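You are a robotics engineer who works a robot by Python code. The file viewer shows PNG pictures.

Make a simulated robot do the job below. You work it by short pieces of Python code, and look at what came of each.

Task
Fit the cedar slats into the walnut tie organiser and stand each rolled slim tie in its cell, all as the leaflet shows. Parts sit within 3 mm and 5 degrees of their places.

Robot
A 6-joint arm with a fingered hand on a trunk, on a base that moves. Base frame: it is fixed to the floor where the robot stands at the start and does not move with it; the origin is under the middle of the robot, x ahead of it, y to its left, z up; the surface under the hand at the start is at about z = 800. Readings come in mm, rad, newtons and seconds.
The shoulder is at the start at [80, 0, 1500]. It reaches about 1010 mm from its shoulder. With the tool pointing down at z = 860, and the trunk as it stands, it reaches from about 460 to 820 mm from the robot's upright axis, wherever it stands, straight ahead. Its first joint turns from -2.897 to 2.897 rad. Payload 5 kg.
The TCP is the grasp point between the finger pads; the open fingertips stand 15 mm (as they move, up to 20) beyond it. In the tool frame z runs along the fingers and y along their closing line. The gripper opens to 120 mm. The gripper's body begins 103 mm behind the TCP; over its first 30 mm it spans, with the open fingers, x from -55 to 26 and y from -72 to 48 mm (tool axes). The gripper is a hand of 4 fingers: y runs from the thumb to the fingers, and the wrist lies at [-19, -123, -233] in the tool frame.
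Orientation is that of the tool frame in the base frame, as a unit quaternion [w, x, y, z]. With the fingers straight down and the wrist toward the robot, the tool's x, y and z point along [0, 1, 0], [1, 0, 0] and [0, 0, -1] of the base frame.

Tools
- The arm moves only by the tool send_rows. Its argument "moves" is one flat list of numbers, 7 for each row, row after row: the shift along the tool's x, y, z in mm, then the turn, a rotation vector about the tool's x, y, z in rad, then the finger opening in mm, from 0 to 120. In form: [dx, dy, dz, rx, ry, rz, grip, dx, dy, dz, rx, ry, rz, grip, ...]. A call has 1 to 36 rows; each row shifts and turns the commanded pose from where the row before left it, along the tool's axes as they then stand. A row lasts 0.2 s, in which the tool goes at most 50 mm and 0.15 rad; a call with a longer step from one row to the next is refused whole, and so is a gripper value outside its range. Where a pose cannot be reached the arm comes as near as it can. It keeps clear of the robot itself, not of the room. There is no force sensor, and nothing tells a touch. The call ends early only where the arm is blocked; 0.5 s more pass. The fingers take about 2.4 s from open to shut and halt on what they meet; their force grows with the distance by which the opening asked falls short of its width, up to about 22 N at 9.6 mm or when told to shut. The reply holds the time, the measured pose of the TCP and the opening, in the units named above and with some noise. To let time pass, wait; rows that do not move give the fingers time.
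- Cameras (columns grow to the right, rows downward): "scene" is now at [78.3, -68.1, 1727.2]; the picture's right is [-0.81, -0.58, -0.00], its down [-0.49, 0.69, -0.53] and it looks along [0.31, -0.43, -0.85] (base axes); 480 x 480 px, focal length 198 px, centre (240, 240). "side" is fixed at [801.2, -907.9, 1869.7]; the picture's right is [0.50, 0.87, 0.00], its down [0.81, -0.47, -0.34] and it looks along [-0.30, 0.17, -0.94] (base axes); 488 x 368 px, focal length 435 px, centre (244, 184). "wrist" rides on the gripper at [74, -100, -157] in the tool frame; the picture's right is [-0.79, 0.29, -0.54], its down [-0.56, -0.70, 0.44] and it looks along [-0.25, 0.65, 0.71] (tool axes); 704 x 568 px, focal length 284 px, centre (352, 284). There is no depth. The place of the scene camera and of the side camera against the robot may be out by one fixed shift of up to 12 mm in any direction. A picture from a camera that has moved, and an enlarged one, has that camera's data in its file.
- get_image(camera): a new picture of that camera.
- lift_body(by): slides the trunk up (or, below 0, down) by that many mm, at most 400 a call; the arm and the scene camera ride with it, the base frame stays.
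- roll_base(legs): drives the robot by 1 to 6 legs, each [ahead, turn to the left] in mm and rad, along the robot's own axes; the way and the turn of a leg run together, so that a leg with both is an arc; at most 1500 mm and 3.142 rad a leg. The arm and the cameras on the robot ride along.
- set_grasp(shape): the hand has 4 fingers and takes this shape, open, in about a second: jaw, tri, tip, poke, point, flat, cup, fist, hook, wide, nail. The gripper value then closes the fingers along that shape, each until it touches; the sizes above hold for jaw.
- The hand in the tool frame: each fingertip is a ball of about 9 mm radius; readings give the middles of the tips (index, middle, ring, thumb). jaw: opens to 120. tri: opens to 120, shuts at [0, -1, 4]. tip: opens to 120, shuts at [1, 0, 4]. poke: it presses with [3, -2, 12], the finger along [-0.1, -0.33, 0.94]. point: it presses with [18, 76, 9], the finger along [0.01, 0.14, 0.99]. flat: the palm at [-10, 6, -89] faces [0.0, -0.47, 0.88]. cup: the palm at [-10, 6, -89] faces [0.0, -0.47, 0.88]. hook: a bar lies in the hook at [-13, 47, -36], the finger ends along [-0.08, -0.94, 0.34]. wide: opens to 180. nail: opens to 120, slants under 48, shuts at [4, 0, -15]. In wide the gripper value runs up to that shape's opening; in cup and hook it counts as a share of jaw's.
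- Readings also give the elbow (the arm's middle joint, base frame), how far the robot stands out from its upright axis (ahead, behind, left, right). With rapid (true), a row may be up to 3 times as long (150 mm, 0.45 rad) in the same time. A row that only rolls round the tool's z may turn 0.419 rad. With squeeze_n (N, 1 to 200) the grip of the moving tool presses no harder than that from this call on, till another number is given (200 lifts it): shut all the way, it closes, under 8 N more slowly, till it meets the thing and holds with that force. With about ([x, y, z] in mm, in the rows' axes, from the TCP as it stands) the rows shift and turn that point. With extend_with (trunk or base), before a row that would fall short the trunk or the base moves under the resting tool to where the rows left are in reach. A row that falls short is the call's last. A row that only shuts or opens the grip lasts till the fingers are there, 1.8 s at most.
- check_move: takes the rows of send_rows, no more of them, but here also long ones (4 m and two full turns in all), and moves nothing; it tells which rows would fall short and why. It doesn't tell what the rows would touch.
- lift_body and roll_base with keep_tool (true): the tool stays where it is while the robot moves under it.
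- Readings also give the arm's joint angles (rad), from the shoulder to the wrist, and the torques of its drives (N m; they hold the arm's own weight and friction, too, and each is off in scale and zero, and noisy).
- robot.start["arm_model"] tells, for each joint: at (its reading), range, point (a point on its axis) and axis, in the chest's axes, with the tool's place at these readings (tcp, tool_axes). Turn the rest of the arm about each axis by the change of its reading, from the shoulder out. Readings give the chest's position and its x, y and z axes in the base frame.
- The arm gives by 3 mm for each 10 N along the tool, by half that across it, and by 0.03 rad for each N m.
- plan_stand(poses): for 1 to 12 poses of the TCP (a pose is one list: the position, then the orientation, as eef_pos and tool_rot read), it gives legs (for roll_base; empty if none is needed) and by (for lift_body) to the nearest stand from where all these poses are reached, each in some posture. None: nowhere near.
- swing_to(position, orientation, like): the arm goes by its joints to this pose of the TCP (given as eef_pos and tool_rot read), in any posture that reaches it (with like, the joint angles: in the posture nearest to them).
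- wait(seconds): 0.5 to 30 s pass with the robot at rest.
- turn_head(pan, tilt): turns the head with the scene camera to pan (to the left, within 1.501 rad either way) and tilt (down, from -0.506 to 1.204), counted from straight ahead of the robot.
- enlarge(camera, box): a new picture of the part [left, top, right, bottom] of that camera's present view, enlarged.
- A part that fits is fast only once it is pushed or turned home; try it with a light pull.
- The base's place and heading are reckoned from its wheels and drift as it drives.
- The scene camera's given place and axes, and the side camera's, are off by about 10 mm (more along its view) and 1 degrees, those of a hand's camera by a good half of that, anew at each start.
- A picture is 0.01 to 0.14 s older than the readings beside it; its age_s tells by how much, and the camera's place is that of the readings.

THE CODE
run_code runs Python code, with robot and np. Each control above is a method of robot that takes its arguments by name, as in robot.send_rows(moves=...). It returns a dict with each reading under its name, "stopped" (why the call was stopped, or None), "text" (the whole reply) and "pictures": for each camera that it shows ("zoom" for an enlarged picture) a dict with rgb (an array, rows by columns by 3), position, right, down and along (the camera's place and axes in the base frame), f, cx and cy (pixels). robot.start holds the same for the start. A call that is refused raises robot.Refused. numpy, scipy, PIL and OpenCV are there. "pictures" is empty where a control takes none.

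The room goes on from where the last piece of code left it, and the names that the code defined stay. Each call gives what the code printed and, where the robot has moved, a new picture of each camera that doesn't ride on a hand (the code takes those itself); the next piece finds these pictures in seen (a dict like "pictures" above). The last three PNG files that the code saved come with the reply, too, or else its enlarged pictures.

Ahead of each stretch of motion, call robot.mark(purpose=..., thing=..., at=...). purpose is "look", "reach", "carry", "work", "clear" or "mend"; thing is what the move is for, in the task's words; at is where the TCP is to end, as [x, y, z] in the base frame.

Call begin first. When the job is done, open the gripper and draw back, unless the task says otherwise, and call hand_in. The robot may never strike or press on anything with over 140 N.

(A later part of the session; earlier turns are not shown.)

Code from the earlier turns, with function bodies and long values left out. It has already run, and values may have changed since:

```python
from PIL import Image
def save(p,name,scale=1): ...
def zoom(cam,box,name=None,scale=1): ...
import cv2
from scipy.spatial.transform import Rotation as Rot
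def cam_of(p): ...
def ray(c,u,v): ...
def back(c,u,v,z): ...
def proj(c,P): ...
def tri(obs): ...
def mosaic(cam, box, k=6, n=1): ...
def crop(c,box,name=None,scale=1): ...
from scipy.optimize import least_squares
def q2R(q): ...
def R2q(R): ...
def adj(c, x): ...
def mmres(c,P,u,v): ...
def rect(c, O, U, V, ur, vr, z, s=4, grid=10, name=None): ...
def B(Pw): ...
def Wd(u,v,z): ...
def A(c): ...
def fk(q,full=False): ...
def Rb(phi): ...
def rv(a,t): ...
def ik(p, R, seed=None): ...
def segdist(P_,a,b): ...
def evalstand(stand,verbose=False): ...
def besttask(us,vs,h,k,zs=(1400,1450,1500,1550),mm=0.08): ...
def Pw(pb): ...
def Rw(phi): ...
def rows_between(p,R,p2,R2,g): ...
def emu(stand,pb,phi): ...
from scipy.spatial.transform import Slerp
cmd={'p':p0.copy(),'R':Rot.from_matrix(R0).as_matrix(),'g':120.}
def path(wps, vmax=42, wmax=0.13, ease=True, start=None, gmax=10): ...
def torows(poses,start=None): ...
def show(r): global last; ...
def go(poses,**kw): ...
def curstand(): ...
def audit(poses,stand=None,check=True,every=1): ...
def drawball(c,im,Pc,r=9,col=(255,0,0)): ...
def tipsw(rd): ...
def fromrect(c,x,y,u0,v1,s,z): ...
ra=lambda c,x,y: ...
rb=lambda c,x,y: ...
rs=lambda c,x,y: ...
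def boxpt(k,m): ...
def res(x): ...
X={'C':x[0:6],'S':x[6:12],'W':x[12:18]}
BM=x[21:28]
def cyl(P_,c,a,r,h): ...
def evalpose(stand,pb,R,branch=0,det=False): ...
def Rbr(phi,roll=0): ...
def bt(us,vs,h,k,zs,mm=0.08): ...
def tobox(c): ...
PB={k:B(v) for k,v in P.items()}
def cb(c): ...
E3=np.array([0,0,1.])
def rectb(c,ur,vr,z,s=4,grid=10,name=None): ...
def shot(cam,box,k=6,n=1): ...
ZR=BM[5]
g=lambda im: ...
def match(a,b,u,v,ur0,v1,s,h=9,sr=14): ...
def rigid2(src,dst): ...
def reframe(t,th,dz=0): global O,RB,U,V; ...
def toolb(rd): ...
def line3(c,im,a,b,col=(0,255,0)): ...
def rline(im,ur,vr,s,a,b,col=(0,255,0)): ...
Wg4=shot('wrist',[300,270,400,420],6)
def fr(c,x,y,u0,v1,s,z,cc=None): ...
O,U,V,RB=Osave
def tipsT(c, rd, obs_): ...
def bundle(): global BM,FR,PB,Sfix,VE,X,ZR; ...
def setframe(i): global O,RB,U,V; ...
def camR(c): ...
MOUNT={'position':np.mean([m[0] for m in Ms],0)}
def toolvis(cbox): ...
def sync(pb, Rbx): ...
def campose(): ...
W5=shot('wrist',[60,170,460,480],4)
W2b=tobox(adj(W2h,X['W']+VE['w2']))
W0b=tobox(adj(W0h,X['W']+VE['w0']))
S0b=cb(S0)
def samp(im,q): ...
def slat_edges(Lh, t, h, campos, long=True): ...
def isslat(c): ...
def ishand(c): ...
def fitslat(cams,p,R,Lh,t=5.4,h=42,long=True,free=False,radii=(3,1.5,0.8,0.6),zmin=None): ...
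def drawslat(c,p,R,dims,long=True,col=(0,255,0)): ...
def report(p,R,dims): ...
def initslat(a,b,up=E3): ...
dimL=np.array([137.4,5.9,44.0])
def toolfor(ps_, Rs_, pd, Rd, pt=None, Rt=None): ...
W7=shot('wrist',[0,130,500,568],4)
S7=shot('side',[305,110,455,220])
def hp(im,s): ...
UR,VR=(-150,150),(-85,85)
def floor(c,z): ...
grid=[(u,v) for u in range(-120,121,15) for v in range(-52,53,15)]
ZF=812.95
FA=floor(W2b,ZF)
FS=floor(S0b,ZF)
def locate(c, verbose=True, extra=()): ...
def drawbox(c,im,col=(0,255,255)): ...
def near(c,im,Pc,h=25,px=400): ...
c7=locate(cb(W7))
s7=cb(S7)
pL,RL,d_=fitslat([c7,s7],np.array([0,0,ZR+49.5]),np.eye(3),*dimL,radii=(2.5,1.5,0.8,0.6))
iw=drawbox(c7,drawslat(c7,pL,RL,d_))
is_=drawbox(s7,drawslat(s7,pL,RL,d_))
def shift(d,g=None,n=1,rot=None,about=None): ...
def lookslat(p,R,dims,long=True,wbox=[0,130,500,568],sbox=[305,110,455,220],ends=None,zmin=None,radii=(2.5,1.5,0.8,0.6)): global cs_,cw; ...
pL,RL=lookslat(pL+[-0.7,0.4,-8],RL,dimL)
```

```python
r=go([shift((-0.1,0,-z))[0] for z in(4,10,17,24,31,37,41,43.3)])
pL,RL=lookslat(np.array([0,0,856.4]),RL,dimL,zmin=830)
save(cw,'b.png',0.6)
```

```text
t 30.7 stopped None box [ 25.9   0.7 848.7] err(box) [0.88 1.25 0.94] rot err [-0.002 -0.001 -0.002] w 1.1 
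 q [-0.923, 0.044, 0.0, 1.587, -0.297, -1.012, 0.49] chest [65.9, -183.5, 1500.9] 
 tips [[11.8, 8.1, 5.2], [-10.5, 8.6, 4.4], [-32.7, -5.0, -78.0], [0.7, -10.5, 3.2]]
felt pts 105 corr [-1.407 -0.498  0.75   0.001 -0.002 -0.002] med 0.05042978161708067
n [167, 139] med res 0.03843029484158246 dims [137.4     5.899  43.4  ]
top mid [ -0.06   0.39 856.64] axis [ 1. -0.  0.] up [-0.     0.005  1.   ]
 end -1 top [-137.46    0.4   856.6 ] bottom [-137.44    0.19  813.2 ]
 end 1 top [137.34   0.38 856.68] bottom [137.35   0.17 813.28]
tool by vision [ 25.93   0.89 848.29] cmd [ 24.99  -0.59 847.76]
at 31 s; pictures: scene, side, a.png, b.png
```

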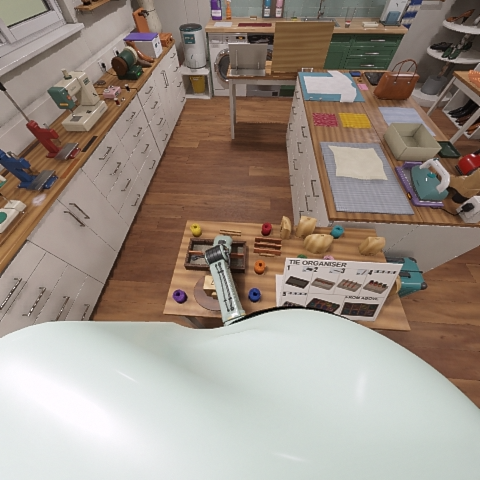

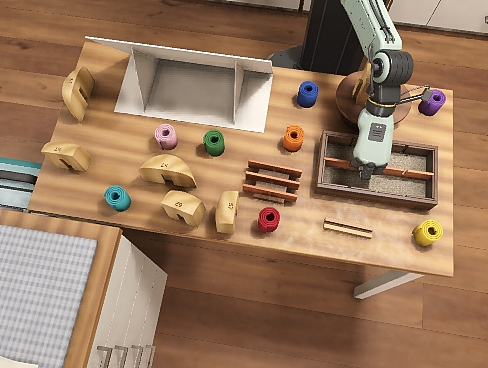

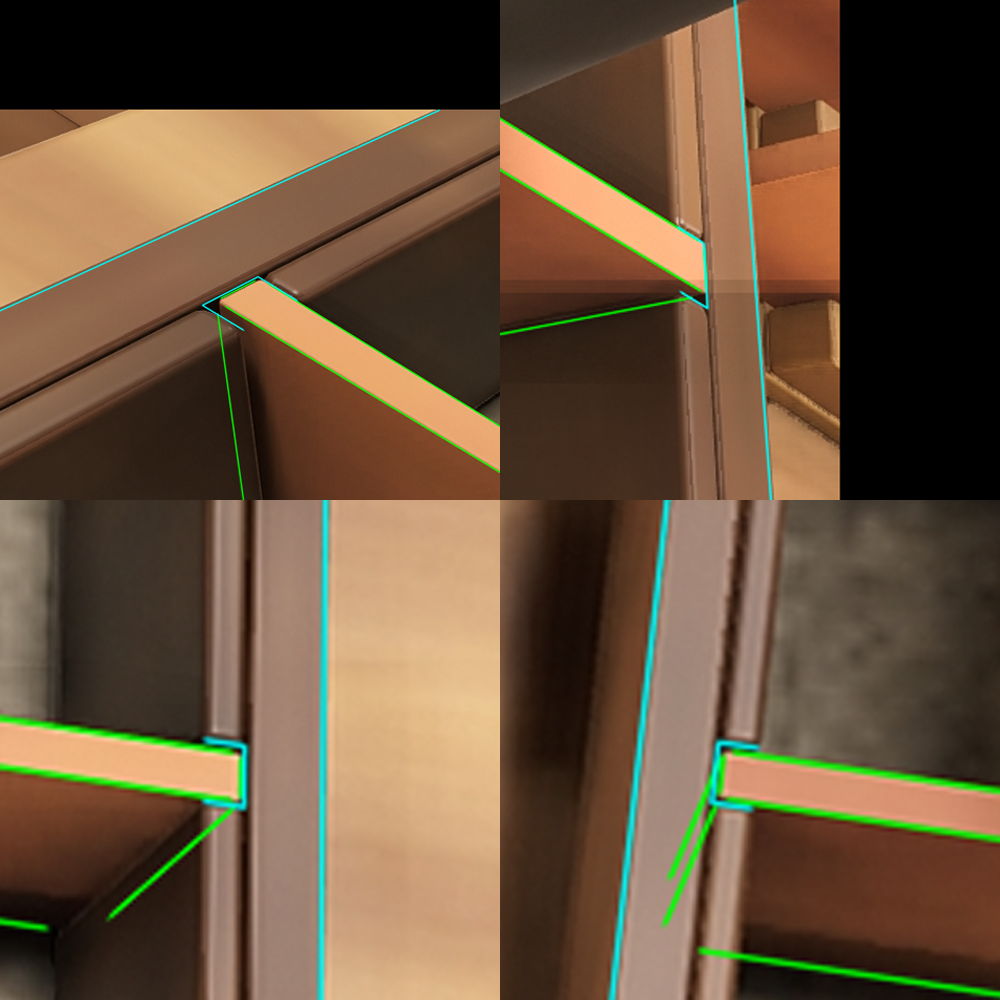

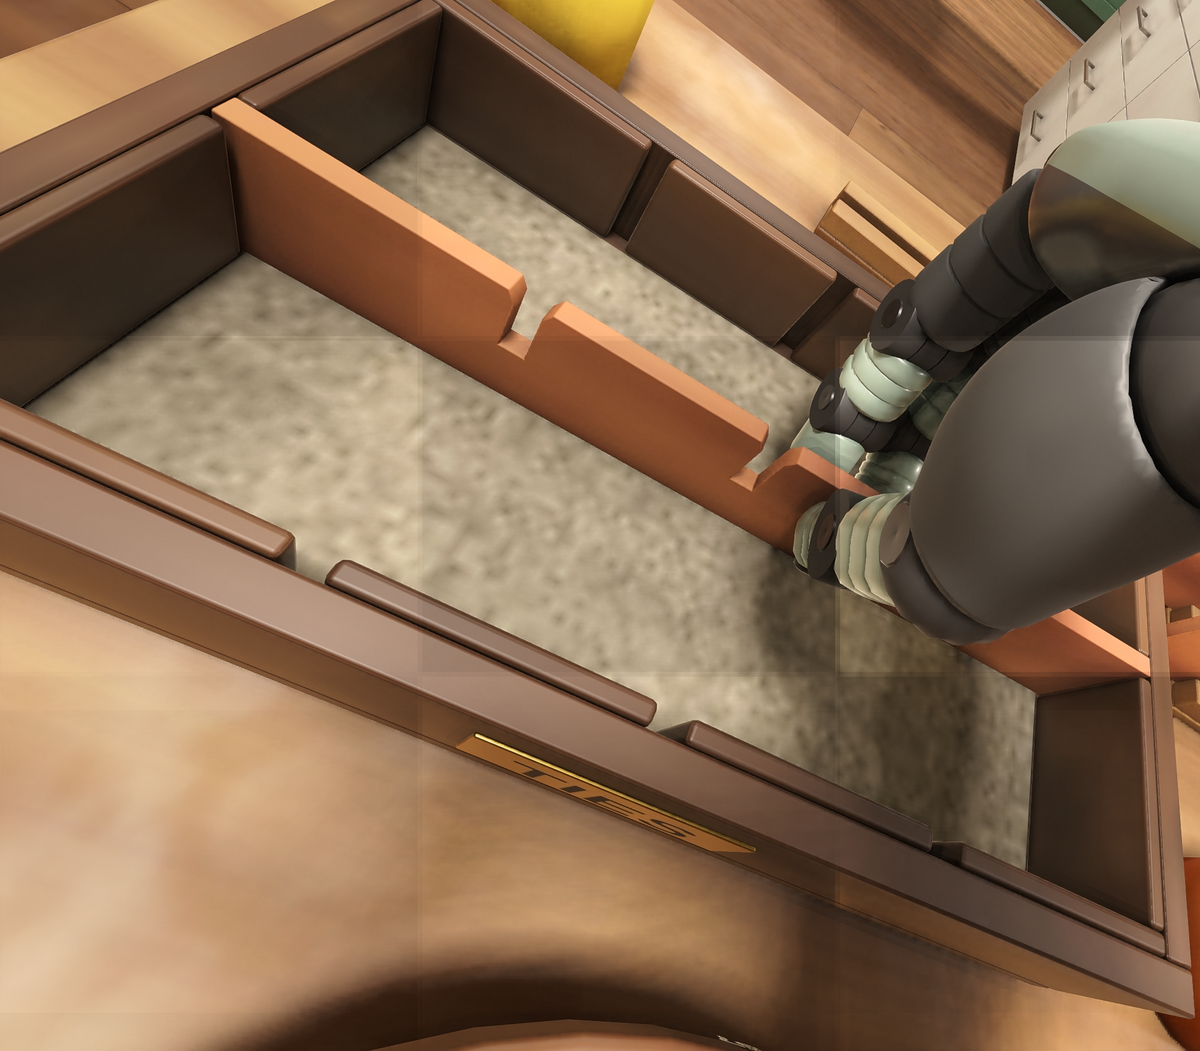

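```python
def toolcam(c):
    m=adj(MOUNT,X['W']); m.update(f=c['f'],cx=c['cx'],cy=c['cy']); return m
def onx(c,u,v,x):
    m=toolcam(c); d=ray(m,u,v); return m['position']+d*(x-m['position'][0])/d[0]
print('open32: DIP',onx(Wg4,316,40,21),'thumb IP',onx(Wg4,226,622,11),'MCP',onx(Wg4,428,595,13))
print('closed: DIP',onx(W5,910/.8,399/.8,21),'PIP',onx(W5,998/.8,287/.8,21),'thumb IP',onx(W5,908/.8,585/.8,11),'MCP',onx(W5,1002/.8,567/.8,13))
SS=[]
for k in('s1','s2','s3'):
    p_,R_,d_=fitslat([S0b,W0b,W2b] if k!='s3' else [S0b,W0b],*initslat(PB[k+'L'],PB[k+'R']),69.3,5.9,43.6,long=False,free=(k=='s1'),radii=(1.2,0.8,0.6),zmin=835 if k!='s1' else None); report(p_,R_,d_); SS.append((p_,R_))
# scene view of the hand from the start, fingers seen from the side
Ch=shot('scene',[200,225,260,285],6,n=2); save(Ch,'a.png',2.5)
```

```text
open32: DIP [ 21.     35.588 -11.485] thumb IP [ 11.    -35.895 -20.646] MCP [ 13.    -43.62  -56.224]
closed: DIP [ 21.     19.004 -10.183] PIP [ 21.     36.133 -34.031] thumb IP [ 11.    -22.766 -18.88 ] MCP [ 13.    -31.793 -52.631]
n [163, 146, 116] med res 0.05781386541595361 dims [69.297  5.733 44.991]
top mid [256.04  36.93 850.43] axis [ 0.998 -0.06  -0.001] up [0.001 0.002 1.   ]
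 end -1 top [186.87  41.08 850.49] bottom [186.82  40.99 805.5 ]
 end 1 top [325.21  32.77 850.37] bottom [325.17  32.68 805.38]
n [130, 82, 41] med res 0.05685226999635105 dims [69.3    5.899 43.6  ]
top mid [258.19  70.89 850.51] axis [ 0.998 -0.06   0.001] up [-0.002 -0.021  1.   ]
 end -1 top [189.02  75.06 850.46] bottom [189.11  75.99 806.87]
 end 1 top [327.37  66.71 850.56] bottom [327.46  67.64 806.97]
n [155, 23] med res 0.029448238895351676 dims [69.3  5.9 43.6]
top mid [260.2  104.92 850.34] axis [ 0.998 -0.061 -0.003] up [ 0.    -0.038  0.999]
 end -1 top [191.03 109.17 850.53] bottom [191.01 110.85 806.96]
 end 1 top [329.37 100.67 850.14] bottom [329.35 102.35 806.57]
at 31 s; pictures: a.png
```

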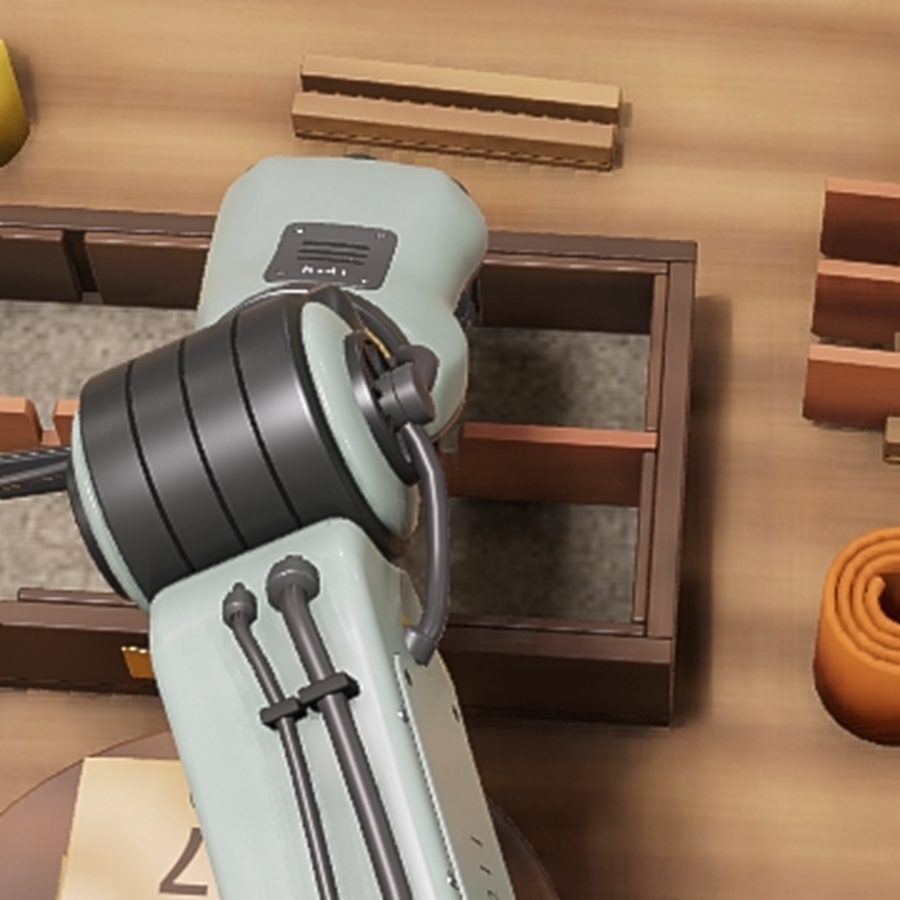

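```python
ROLL=-6
def sgrasp(i):
    p_,R_=SS[i]; ax=R_[:,0].copy();ax[2]=0;ax/=np.linalg.norm(ax); ph=90+np.degrees(np.arctan2(ax[1],ax[0]))
    return np.r_[(p_-34*ax)[:2],850.5-8+4.6],ph,np.cross(E3,ax)
g3,ph3,n3=sgrasp(2); print(g3,ph3)
Rp=RB@Rbr(ph3,ROLL)
robot.mark(purpose='clear',thing='long cedar slat',at=[float(x) for x in cmd['p']+[0,0,35]])
r=go(shift((0,0,0),g=14)+shift((0,0,6),g=14)+shift((0,0,20),g=14))
robot.mark(purpose='reach',thing='short cedar slat',at=[float(x) for x in Pw(g3)])
Rm=Slerp([0,1],Rot.from_matrix([cmd['R'],Rp]))
ps=path([(Pw((45,12,893)),Rm(0.15).as_matrix(),14),(Pw((190,92,893)),Rm(0.9).as_matrix(),14),(Pw(g3+2*n3+[0,0,22]),Rp,14)],vmax=36)
audit(ps)
r=go(ps)
W8=shot('wrist',[0,200,520,568],4); S8=shot('side',[230,140,350,240]); save(W8,'a.png',0.7); save(S8,'b.png',1.5)
```

```text
[226.261 107.005 847.1  ] 86.48684400213672
t 32.5 stopped None box [ 24.4   1.3 869.1] err(box) [-0.54  1.9   1.34] rot err [ 0.003 -0.001  0.002] w 13.7 
 q [-0.927, 0.044, 0.0, 1.644, -0.288, -1.066, 0.475] chest [66.1, -183.6, 1500.8] 
 tips [[11.1, 16.0, 4.6], [-10.7, 14.9, 3.6], [-33.0, -8.3, -65.1], [-0.7, -17.0, 4.1]]
(array([ 32.,   4., 881.]), (array([-0.91,  0.04,  0.  ,  1.68, -0.28, -1.1 ,  0.44]), 83))
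(array([ 55.,  18., 893.]), (array([-0.85,  0.07,  0.  ,  1.69, -0.25, -1.13,  0.37]), 92))
(array([ 83.,  34., 893.]), (array([-0.79,  0.09,  0.  ,  1.66, -0.22, -1.12,  0.3 ]), 96))
(array([111.,  50., 893.]), (array([-0.72,  0.12,  0.  ,  1.63, -0.2 , -1.11,  0.23]), 102))
(array([139.,  65., 893.]), (array([-0.66,  0.15,  0.  ,  1.59, -0.17, -1.1 ,  0.17]), 109))
(array([167.,  80., 893.]), (array([-0.6 ,  0.19,  0.  ,  1.55, -0.15, -1.09,  0.11]), 98))
(array([195.,  95., 892.]), (array([-0.55,  0.23,  0.  ,  1.49, -0.13, -1.08,  0.05]), 79))
(array([220., 106., 875.]), (array([-0.5 ,  0.26,  0.  ,  1.4 , -0.11, -1.01,  0.01]), 58))
(array([226., 109., 869.]), (array([-0.49,  0.27,  0.  ,  1.37, -0.1 , -0.99, -0.  ]), 52))
every row is in reach
fingertips at the last pose, as now bent (base frame): [[563.0, -676.0, 863.0], [548.0, -692.0, 866.0], [520.0, -687.0, 937.0], [531.0, -662.0, 865.0]]
t 34.8 stopped None box [227.  111.8 868.9] err(box) [ 0.59  2.75 -0.2 ] rot err [-0.     0.004 -0.005] w 13.7 
 q [-0.492, 0.278, 0.0, 1.356, -0.105, -0.988, 0.007] chest [66.2, -183.2, 1500.8] 
 tips [[11.1, 16.0, 4.6], [-10.7, 14.9, 3.6], [-33.0, -8.3, -65.1], [-0.7, -17.0, 4.1]]
at 35 s; pictures: scene, side, a.png, b.png
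```

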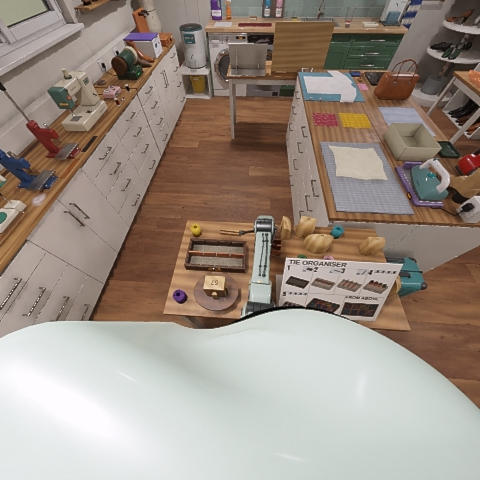

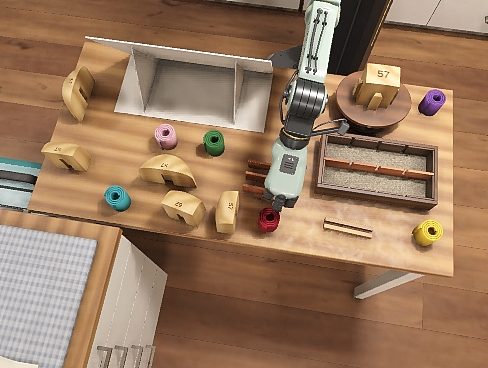

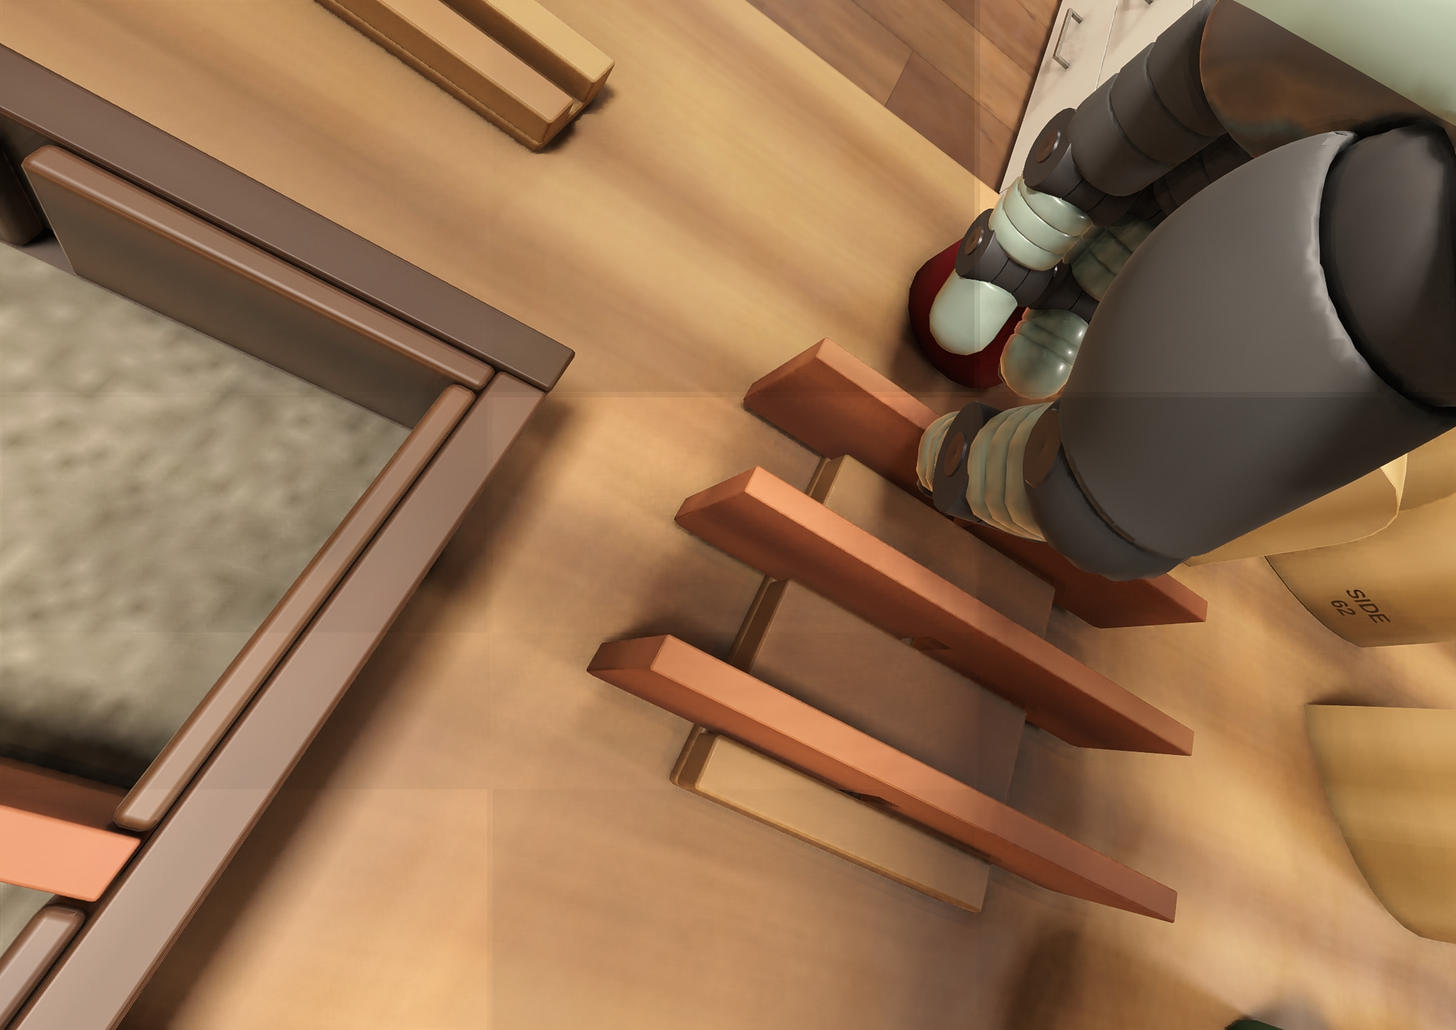

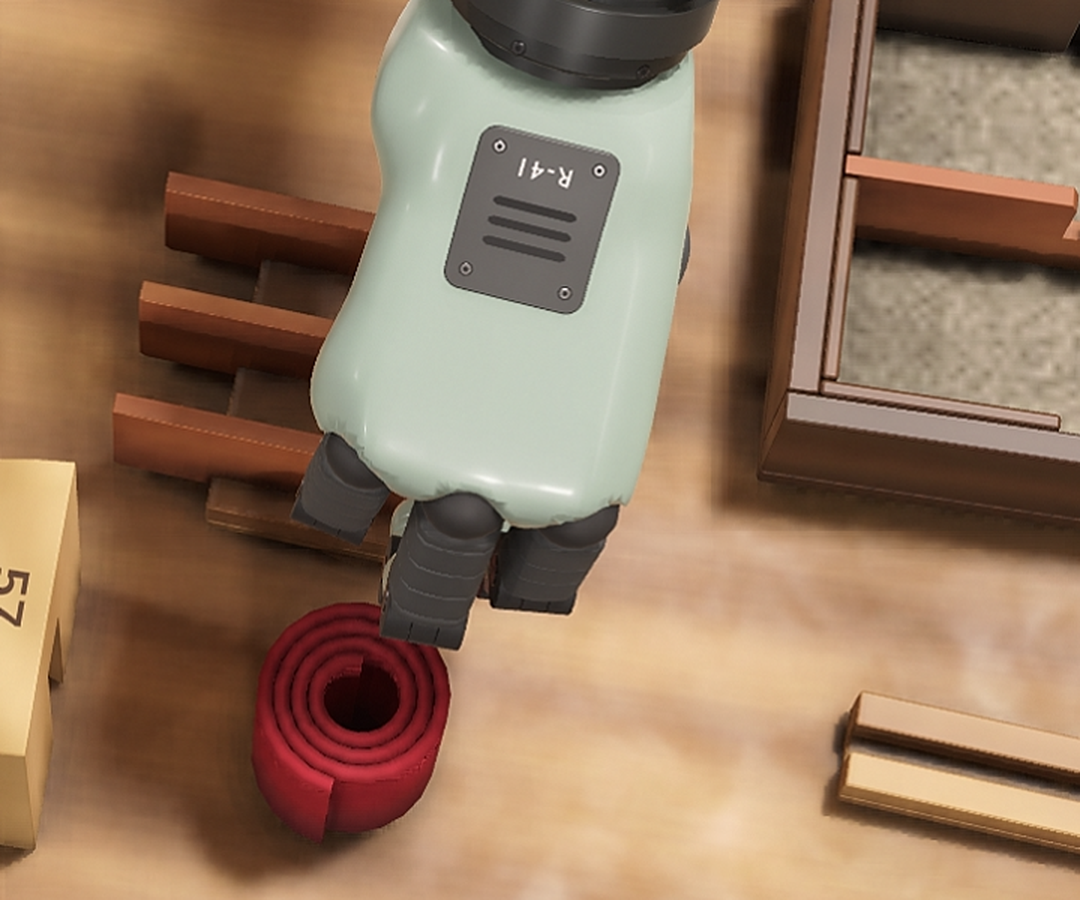

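```python
c8=locate(cb(W8)); print(toolvis(c8)[0],Rot.from_matrix(toolvis(c8)[1]@Rbr(ph3,ROLL).T).as_rotvec())
dimS=np.array([69.3,5.9,43.8])
im=c8['rgb'].copy()
for i in range(3):
    p_,R_,d_=fitslat([c8,S0b,W0b],*SS[i],*dimS,long=False,radii=(1.2,0.8,0.6),zmin=832); report(p_,R_,d_); SS[i]=(p_,R_)
    for a,b in slat_edges(*dimS,R_.T@(c8['position']-p_),False): line3(c8,im,p_+R_@a,p_+R_@b)
Image.fromarray(drawbox(c8,im)).resize((1456,1030)).save('a.png')
s8=cb(S8); pL,RL,_=fitslat([cb(shot('side',[305,110,455,220])),c8],np.array([0,0,856.4]),np.eye(3),*dimL,zmin=835,radii=(1.5,0.8,0.6)); report(pL,RL,dimL)
```

```text
felt pts 6 corr [-0.182 -0.314  0.476  0.002 -0.    -0.001] med 0.09014620757049048
[226.975 112.09  868.541] [ 0.001  0.002 -0.004]
n [168, 145, 102] med res 0.06604105415234833 dims [69.3    5.731 43.8  ]
top mid [256.03  36.94 850.51] axis [ 0.998 -0.059  0.001] up [-0.001 -0.002  1.   ]
 end -1 top [186.85  41.02 850.42] bottom [186.92  41.12 806.62]
 end 1 top [325.21  32.87 850.6 ] bottom [325.28  32.96 806.8 ]
n [168, 135, 84] med res 0.059049511867358136 dims [69.301  5.718 43.8  ]
top mid [258.15  70.9  850.52] axis [ 0.998 -0.059  0.003] up [-0.003 -0.001  1.   ]
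 end -1 top [188.98  75.02 850.31] bottom [189.11  75.08 806.51]
 end 1 top [327.33  66.79 850.72] bottom [327.46  66.84 806.92]
n [89, 158, 24] med res 0.03797850036064722 dims [69.3    5.899 43.8  ]
top mid [260.23 104.93 850.4 ] axis [ 0.998 -0.059  0.003] up [-0.002  0.004  1.   ]
 end -1 top [191.05 109.05 850.22] bottom [191.16 108.88 806.42]
 end 1 top [329.41 100.8  850.57] bottom [329.51 100.63 806.77]
n [211, 22] med res 0.0658016527325313 dims [137.4   5.9  43.4]
top mid [  0.02   0.69 858.03] axis [ 1.    -0.006 -0.013] up [ 0.013 -0.032  0.999]
 end -1 top [-137.36    1.49  859.78] bottom [-137.91    2.86  816.4 ]
 end 1 top [137.41  -0.11 856.29] bottom [136.87   1.26 812.91]
at 35 s; pictures: a.png
```

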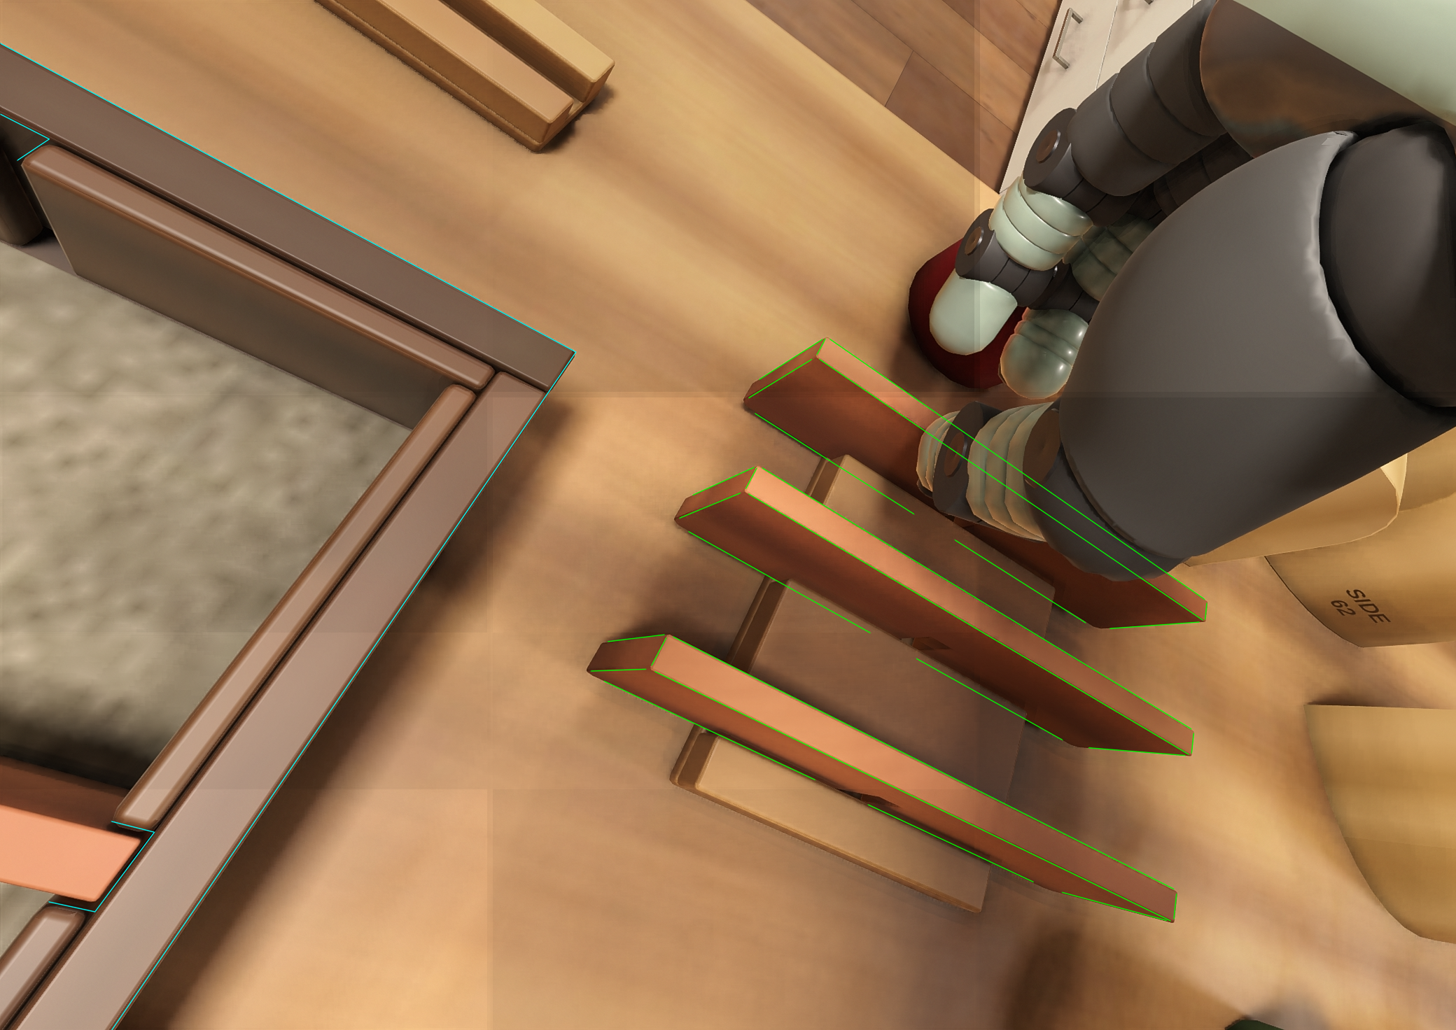

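```python
def sgrasp(i,off=37):
    p_,R_=SS[i]; ax=R_[:,0].copy();ax[2]=0;ax/=np.linalg.norm(ax); ph=90+np.degrees(np.arctan2(ax[1],ax[0]))
    return np.r_[(p_-off*ax)[:2],850.5-8+4.6],ph,np.cross(E3,ax)
def slatcam(c,idx):
    # refine a wrist camera on the racked slats' top edges
    ims=cv2.GaussianBlur(c['rgb'].astype(np.float32),(0,0),0.8); c1=c
    for rad in(2,1,0.6):
        M=[]
        for i in idx:
            p_,R_=SS[i]
            for a,b in slat_edges(69.3,5.8,43.8,R_.T@(c1['position']-p_),False):
                if a[2]<-30 and b[2]<-30: continue
                n=max(4,int(np.linalg.norm(b-a)/3)); s=(np.arange(n)+.5)/n; P3=p_+(a+s[:,None]*(b-a))@R_.T
                q=proj(c1,P3); d=q[-1]-q[0]; d/=np.linalg.norm(d); nn=np.array([-d[1],d[0]]); sc=c1['f']/((P3-c1['position'])@c1['along'])
                o=np.linspace(-rad,rad,41); qq=q[:,None]+(o[None,:]*sc[:,None])[...,None]*nn; ee=(np.maximum(0.22,1/sc)*sc)[:,None,None]*nn
                gr=np.linalg.norm(samp(ims,qq+ee)-samp(ims,qq-ee),axis=-1); l,r_=samp(ims,qq+3*ee),samp(ims,qq-3*ee)
                g2=np.nan_to_num(gr*((isslat(l)|isslat(r_))&~ishand(l)&~ishand(r_)))*np.exp(-0.5*(o/rad)**2); j=g2.argmax(1)
                M+=[(P3[k],qq[k,j[k]],nn,sc[k]) for k in range(n) if 0<j[k]<40 and g2[k,j[k]]>9]
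        P3,q,nn,sc=[np.array([m[k] for m in M]) for k in range(4)]
        res=lambda x: np.r_[((proj(adj(c,x),P3)-q)*nn).sum(1)/sc/0.4,x/[1,1,1,.002,.002,.002]]
        s=least_squares(res,np.zeros(6),loss='cauchy',x_scale='jac'); c1=adj(c,s.x)
    print('edge pts',len(M),'corr',s.x,'med',np.median(np.abs(res(s.x)))*0.4); return c1
g3,ph3,n3=sgrasp(2)
pv=toolvis(slatcam(c8,[0,1,2]))[0]; d=g3+0.9*n3+[0,0,11]-pv; print(pv,g3,d)
r=go(shift(d*[0.8,0.8,0.45],g=12)+shift(d,g=12))
c8=slatcam(cb(shot('wrist',[180,280,520,568],4)),[0,1,2]); pv=toolvis(c8)[0]; print(pv,'off',(pv-g3),(pv-g3)@n3); save(c8,'a.png',0.8)
```

```text
edge pts 341 corr [ 0.069  0.251  0.126  0.001 -0.     0.   ] med 0.057179325094537284
[227.071 112.139 868.401] [223.297 107.131 847.1  ] [ -3.721  -4.11  -10.301]
t 35.5 stopped None box [222.3 106.6 857.6] err(box) [-0.37  1.67 -1.2 ] rot err [ 0.001  0.002 -0.007] w 12.3 
 q [-0.501, 0.264, 0.0, 1.346, -0.115, -0.962, 0.019] chest [66.2, -183.7, 1500.8] 
 tips [[11.0, 15.5, 4.8], [-10.6, 15.3, 4.1], [-33.0, -8.3, -65.1], [0.0, -15.8, 3.8]]
edge pts 343 corr [-0.459  0.467 -0.196  0.003 -0.    -0.001] med 0.058060485294353884
[223.127 106.716 857.918] off [-0.17  -0.415 10.818] -0.42466889354378634
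at 35 s; pictures: scene, side, a.png
```

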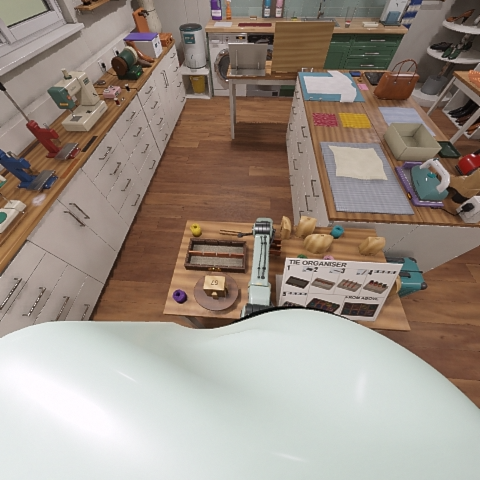

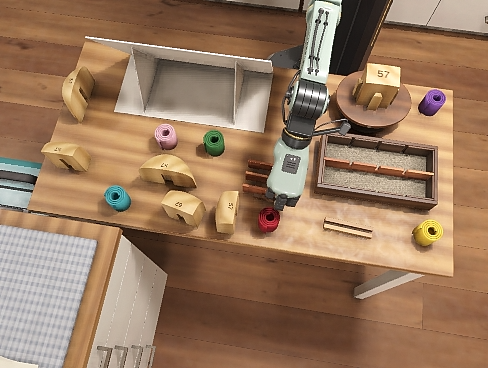

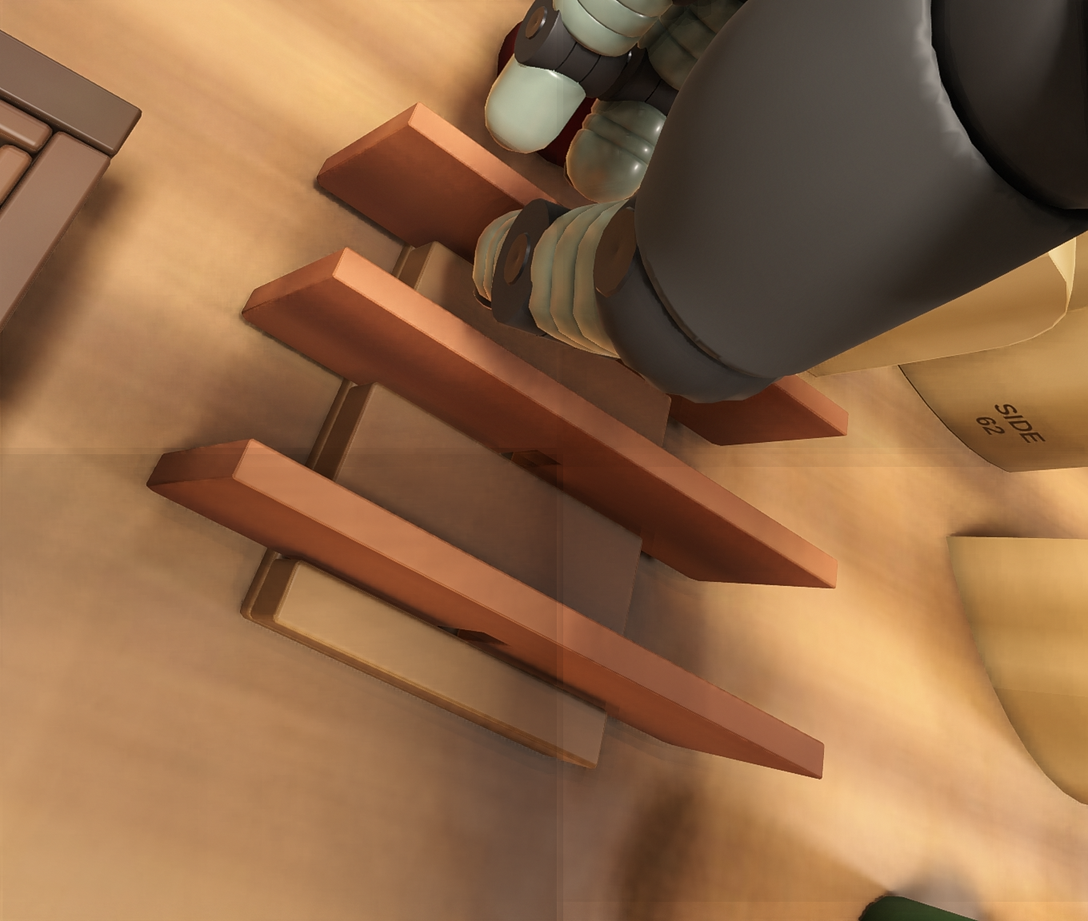

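```python
r=go(shift((0,0.3,-6))+shift((0,0.4,-10.8)))
c8=slatcam(cb(shot('wrist',[180,280,520,568],4)),[0,1]); pv=toolvis(c8)[0]; print(pv,'off',(pv-g3),(pv-g3)@n3)
off=(pv-g3)@n3
if abs(off)<1.8:
    r=go(shift((0,0,0),g=0),squeeze_n=15)
c8=slatcam(cb(shot('wrist',[180,280,520,568],4)),[0,1]); save(c8,'a.png',0.8); pv=toolvis(c8)[0]; print(pv)
S8=shot('side',[230,140,350,240]); save(S8,'b.png',1.3)
```

```text
t 36.1 stopped None box [223.4 107.7 846.9] err(box) [ 0.75  2.43 -1.1 ] rot err [ 0.001  0.002 -0.007] w 11.9 
 q [-0.503, 0.269, 0.0, 1.306, -0.119, -0.929, 0.024] chest [66.1, -183.7, 1500.8] 
 tips [[11.0, 15.5, 4.8], [-12.6, 14.5, 3.6], [-33.0, -8.3, -65.1], [0.0, -15.8, 3.8]]
edge pts 257 corr [-0.965  0.628 -0.614  0.003 -0.    -0.   ] med 0.05887065103717323
[223.135 107.759 847.251] off [-0.161  0.628  0.151] 0.6176058879605754
t 37.4 stopped None box [223.4 107.4 846.7] err(box) [ 0.72  2.15 -1.3 ] rot err [ 0.001  0.002 -0.007] w 2.5 
 q [-0.501, 0.269, 0.0, 1.306, -0.117, -0.929, 0.026] chest [66.1, -183.6, 1500.8] 
 tips [[10.8, 9.3, 4.5], [-12.6, 8.6, 3.9], [-32.9, -8.4, -71.0], [0.1, -10.9, 3.5]]
edge pts 261 corr [-0.759  0.162 -0.433  0.001  0.     0.002] med 0.05662295644493547
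[223.192 107.617 847.062]
at 37 s; pictures: scene, side, a.png, b.png
```

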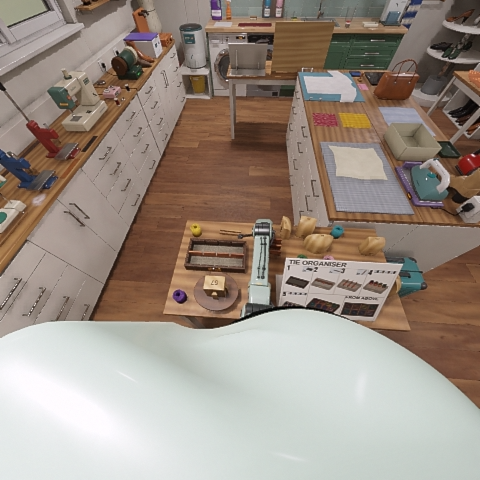

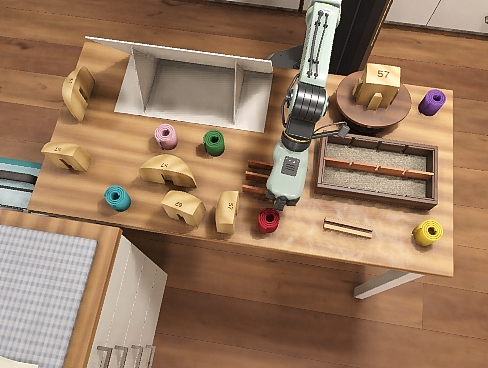

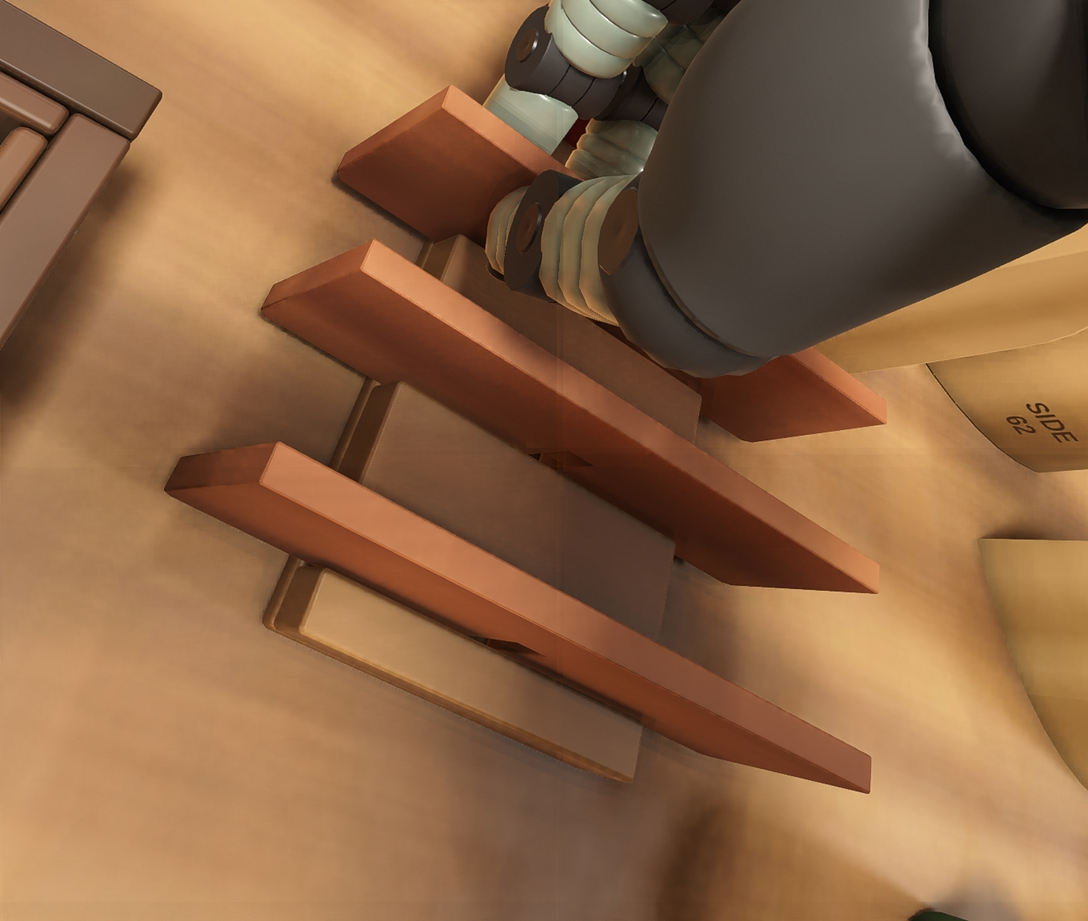

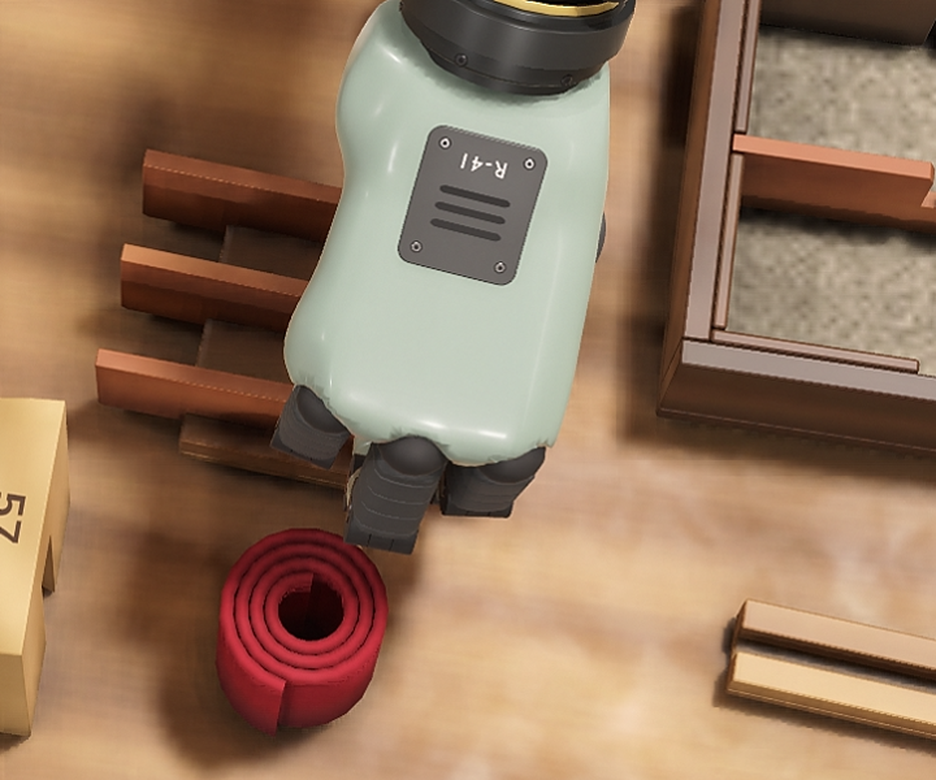

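```python
pv7,Rv7=toolvis(c7); NT=Rv7.T@np.array([0,1,-0.004]); NT/=np.linalg.norm(NT); print('slat normal in tool',NT)
def predict(pv,Rv,pS,RS,NT):
    n=Rv@NT; ax=np.cross(RS[:,1],n); D=Rot.from_rotvec(ax).as_matrix(); c_=pv+Rv@[0,-0.5,4]
    return c_+D@(pS-c_),D@RS
RSD=np.array([[0,-1,0],[1,0,0],[0,0,1.]])   # short slat in the box: its x along +v
def carry_short(i,u0,pv,Rv,NT,hover=8):
    sync(pv,Rv)
    pS,RS=predict(pv,Rv,*SS[i],NT)
    pT,RT=toolfor(pS,RS,(u0,0,ZR+43.8+hover),RSD)
    Rm=Slerp([0,1],Rot.from_matrix([cmd['R'],RT])); t=B(pT)
    mix=lambda f,z: Pw(np.r_[pv[:2]+(t[:2]-pv[:2])*f,z])
    up=[(cmd['p']+[0,0,z],cmd['R'],0) for z in(4,12,24)]
    st_={'p':up[-1][0],'R':up[-1][1],'g':0}
    return up+path([(mix(0.0,900),cmd['R'],0),(mix(0.14,921),Rm(0.03).as_matrix(),0),(mix(0.55,925),Rm(0.5).as_matrix(),0),(mix(0.96,921),Rm(0.96).as_matrix(),0),(pT,RT,0)],vmax=32,wmax=0.135,start=st_)
pv,Rv=toolvis(c8)
ps=carry_short(2,-BM[4],pv,Rv,NT); audit(ps)
```

```text
slat normal in tool [0.034 0.999 0.038]
(array([223., 108., 851.]), (array([-0.5 ,  0.27,  0.  ,  1.32, -0.12, -0.94,  0.02]), 52))
(array([223., 108., 859.]), (array([-0.5 ,  0.27,  0.  ,  1.34, -0.12, -0.96,  0.02]), 53))
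(array([223., 108., 871.]), (array([-0.5 ,  0.26,  0.  ,  1.38, -0.11, -1.  ,  0.01]), 55))
(array([223., 108., 887.]), (array([-0.5 ,  0.26,  0.  ,  1.43, -0.11, -1.04,  0.01]), 59))
(array([212., 102., 912.]), (array([-0.52,  0.25,  0.  ,  1.52, -0.1 , -1.12, -0.  ]), 73))
(array([186.,  89., 921.]), (array([-0.57,  0.22,  0.  ,  1.59, -0.12, -1.16,  0.02]), 93))
(array([163.,  78., 922.]), (array([-0.58,  0.19,  0.  ,  1.63, -0.05, -1.16, -0.09]), 100))
(array([142.,  67., 923.]), (array([-0.59,  0.17,  0.  ,  1.66,  0.03, -1.17, -0.21]), 104))
(array([122.,  57., 924.]), (array([-0.6 ,  0.15,  0.  ,  1.68,  0.12, -1.18, -0.34]), 108))
(array([102.,  47., 925.]), (array([-0.61,  0.14,  0.  ,  1.69,  0.19, -1.2 , -0.46]), 112))
(array([ 82.,  37., 925.]), (array([-0.63,  0.14,  0.  ,  1.7 ,  0.27, -1.22, -0.58]), 108))
(array([ 61.,  27., 925.]), (array([-0.64,  0.14,  0.  ,  1.7 ,  0.34, -1.25, -0.69]), 103))
(array([ 40.,  17., 925.]), (array([-0.66,  0.14,  0.  ,  1.69,  0.4 , -1.29, -0.8 ]), 99))
(array([ 18.,   6., 925.]), (array([-0.69,  0.15,  0.  ,  1.68,  0.46, -1.32, -0.9 ]), 96))
(array([ -3.,  -5., 924.]), (array([-0.71,  0.16,  0.  ,  1.66,  0.51, -1.36, -0.99]), 93))
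(array([-25., -16., 923.]), (array([-0.74,  0.18,  0.  ,  1.63,  0.55, -1.4 , -1.08]), 91))
(array([-45., -26., 922.]), (array([-0.77,  0.2 ,  0.  ,  1.6 ,  0.59, -1.44, -1.17]), 90))
(array([-64., -35., 913.]), (array([-0.8 ,  0.22,  0.  ,  1.54,  0.62, -1.46, -1.27]), 81))
(array([-68., -37., 905.]), (array([-0.81,  0.23,  0.  ,  1.52,  0.63, -1.45, -1.29]), 73))
every row is in reach
fingertips at the last pose, as now bent (base frame): [[610.0, -336.0, 900.0], [628.0, -350.0, 903.0], [624.0, -375.0, 979.0], [605.0, -358.0, 902.0]]
at 37 s; pictures: scene, side
```

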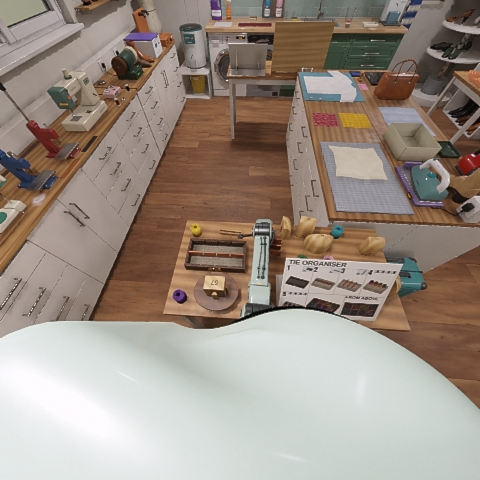

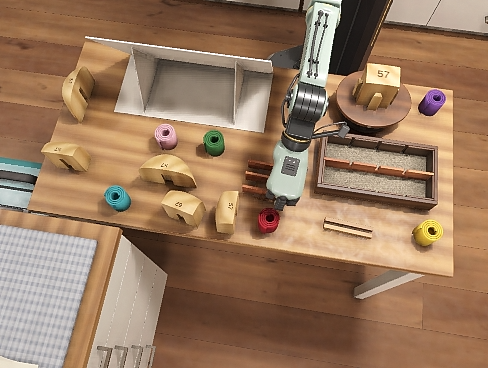

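```python
robot.mark(purpose='carry',thing='short cedar slat',at=[float(x) for x in ps[-1][0]-[0,0,52]])
r=go(ps)
cw=locate(cb(shot('wrist',[60,200,560,568],4))); cs_=cb(shot('side',[305,110,455,220])); save(cw,'a.png',0.7); save(cs_,'b.png',1.5); print(toolvis(cw)[0])
```

```text
t 41.7 stopped None box [-69.4 -39.4 906.6] err(box) [-1.15 -2.25  1.84] rot err [-0.003  0.001  0.003] w 2.5 
 q [-0.815, 0.227, 0.0, 1.522, 0.63, -1.452, -1.29] chest [65.8, -183.7, 1500.8] 
 tips [[10.8, 9.3, 4.5], [-12.6, 8.6, 3.9], [-33.2, -5.3, -77.7], [0.1, -10.9, 3.5]]
felt pts 59 corr [-0.835  0.722  0.593  0.004 -0.001  0.002] med 0.049923013523083176
[-67.043 -39.622 906.531]
at 42 s; pictures: scene, side, a.png, b.png
```

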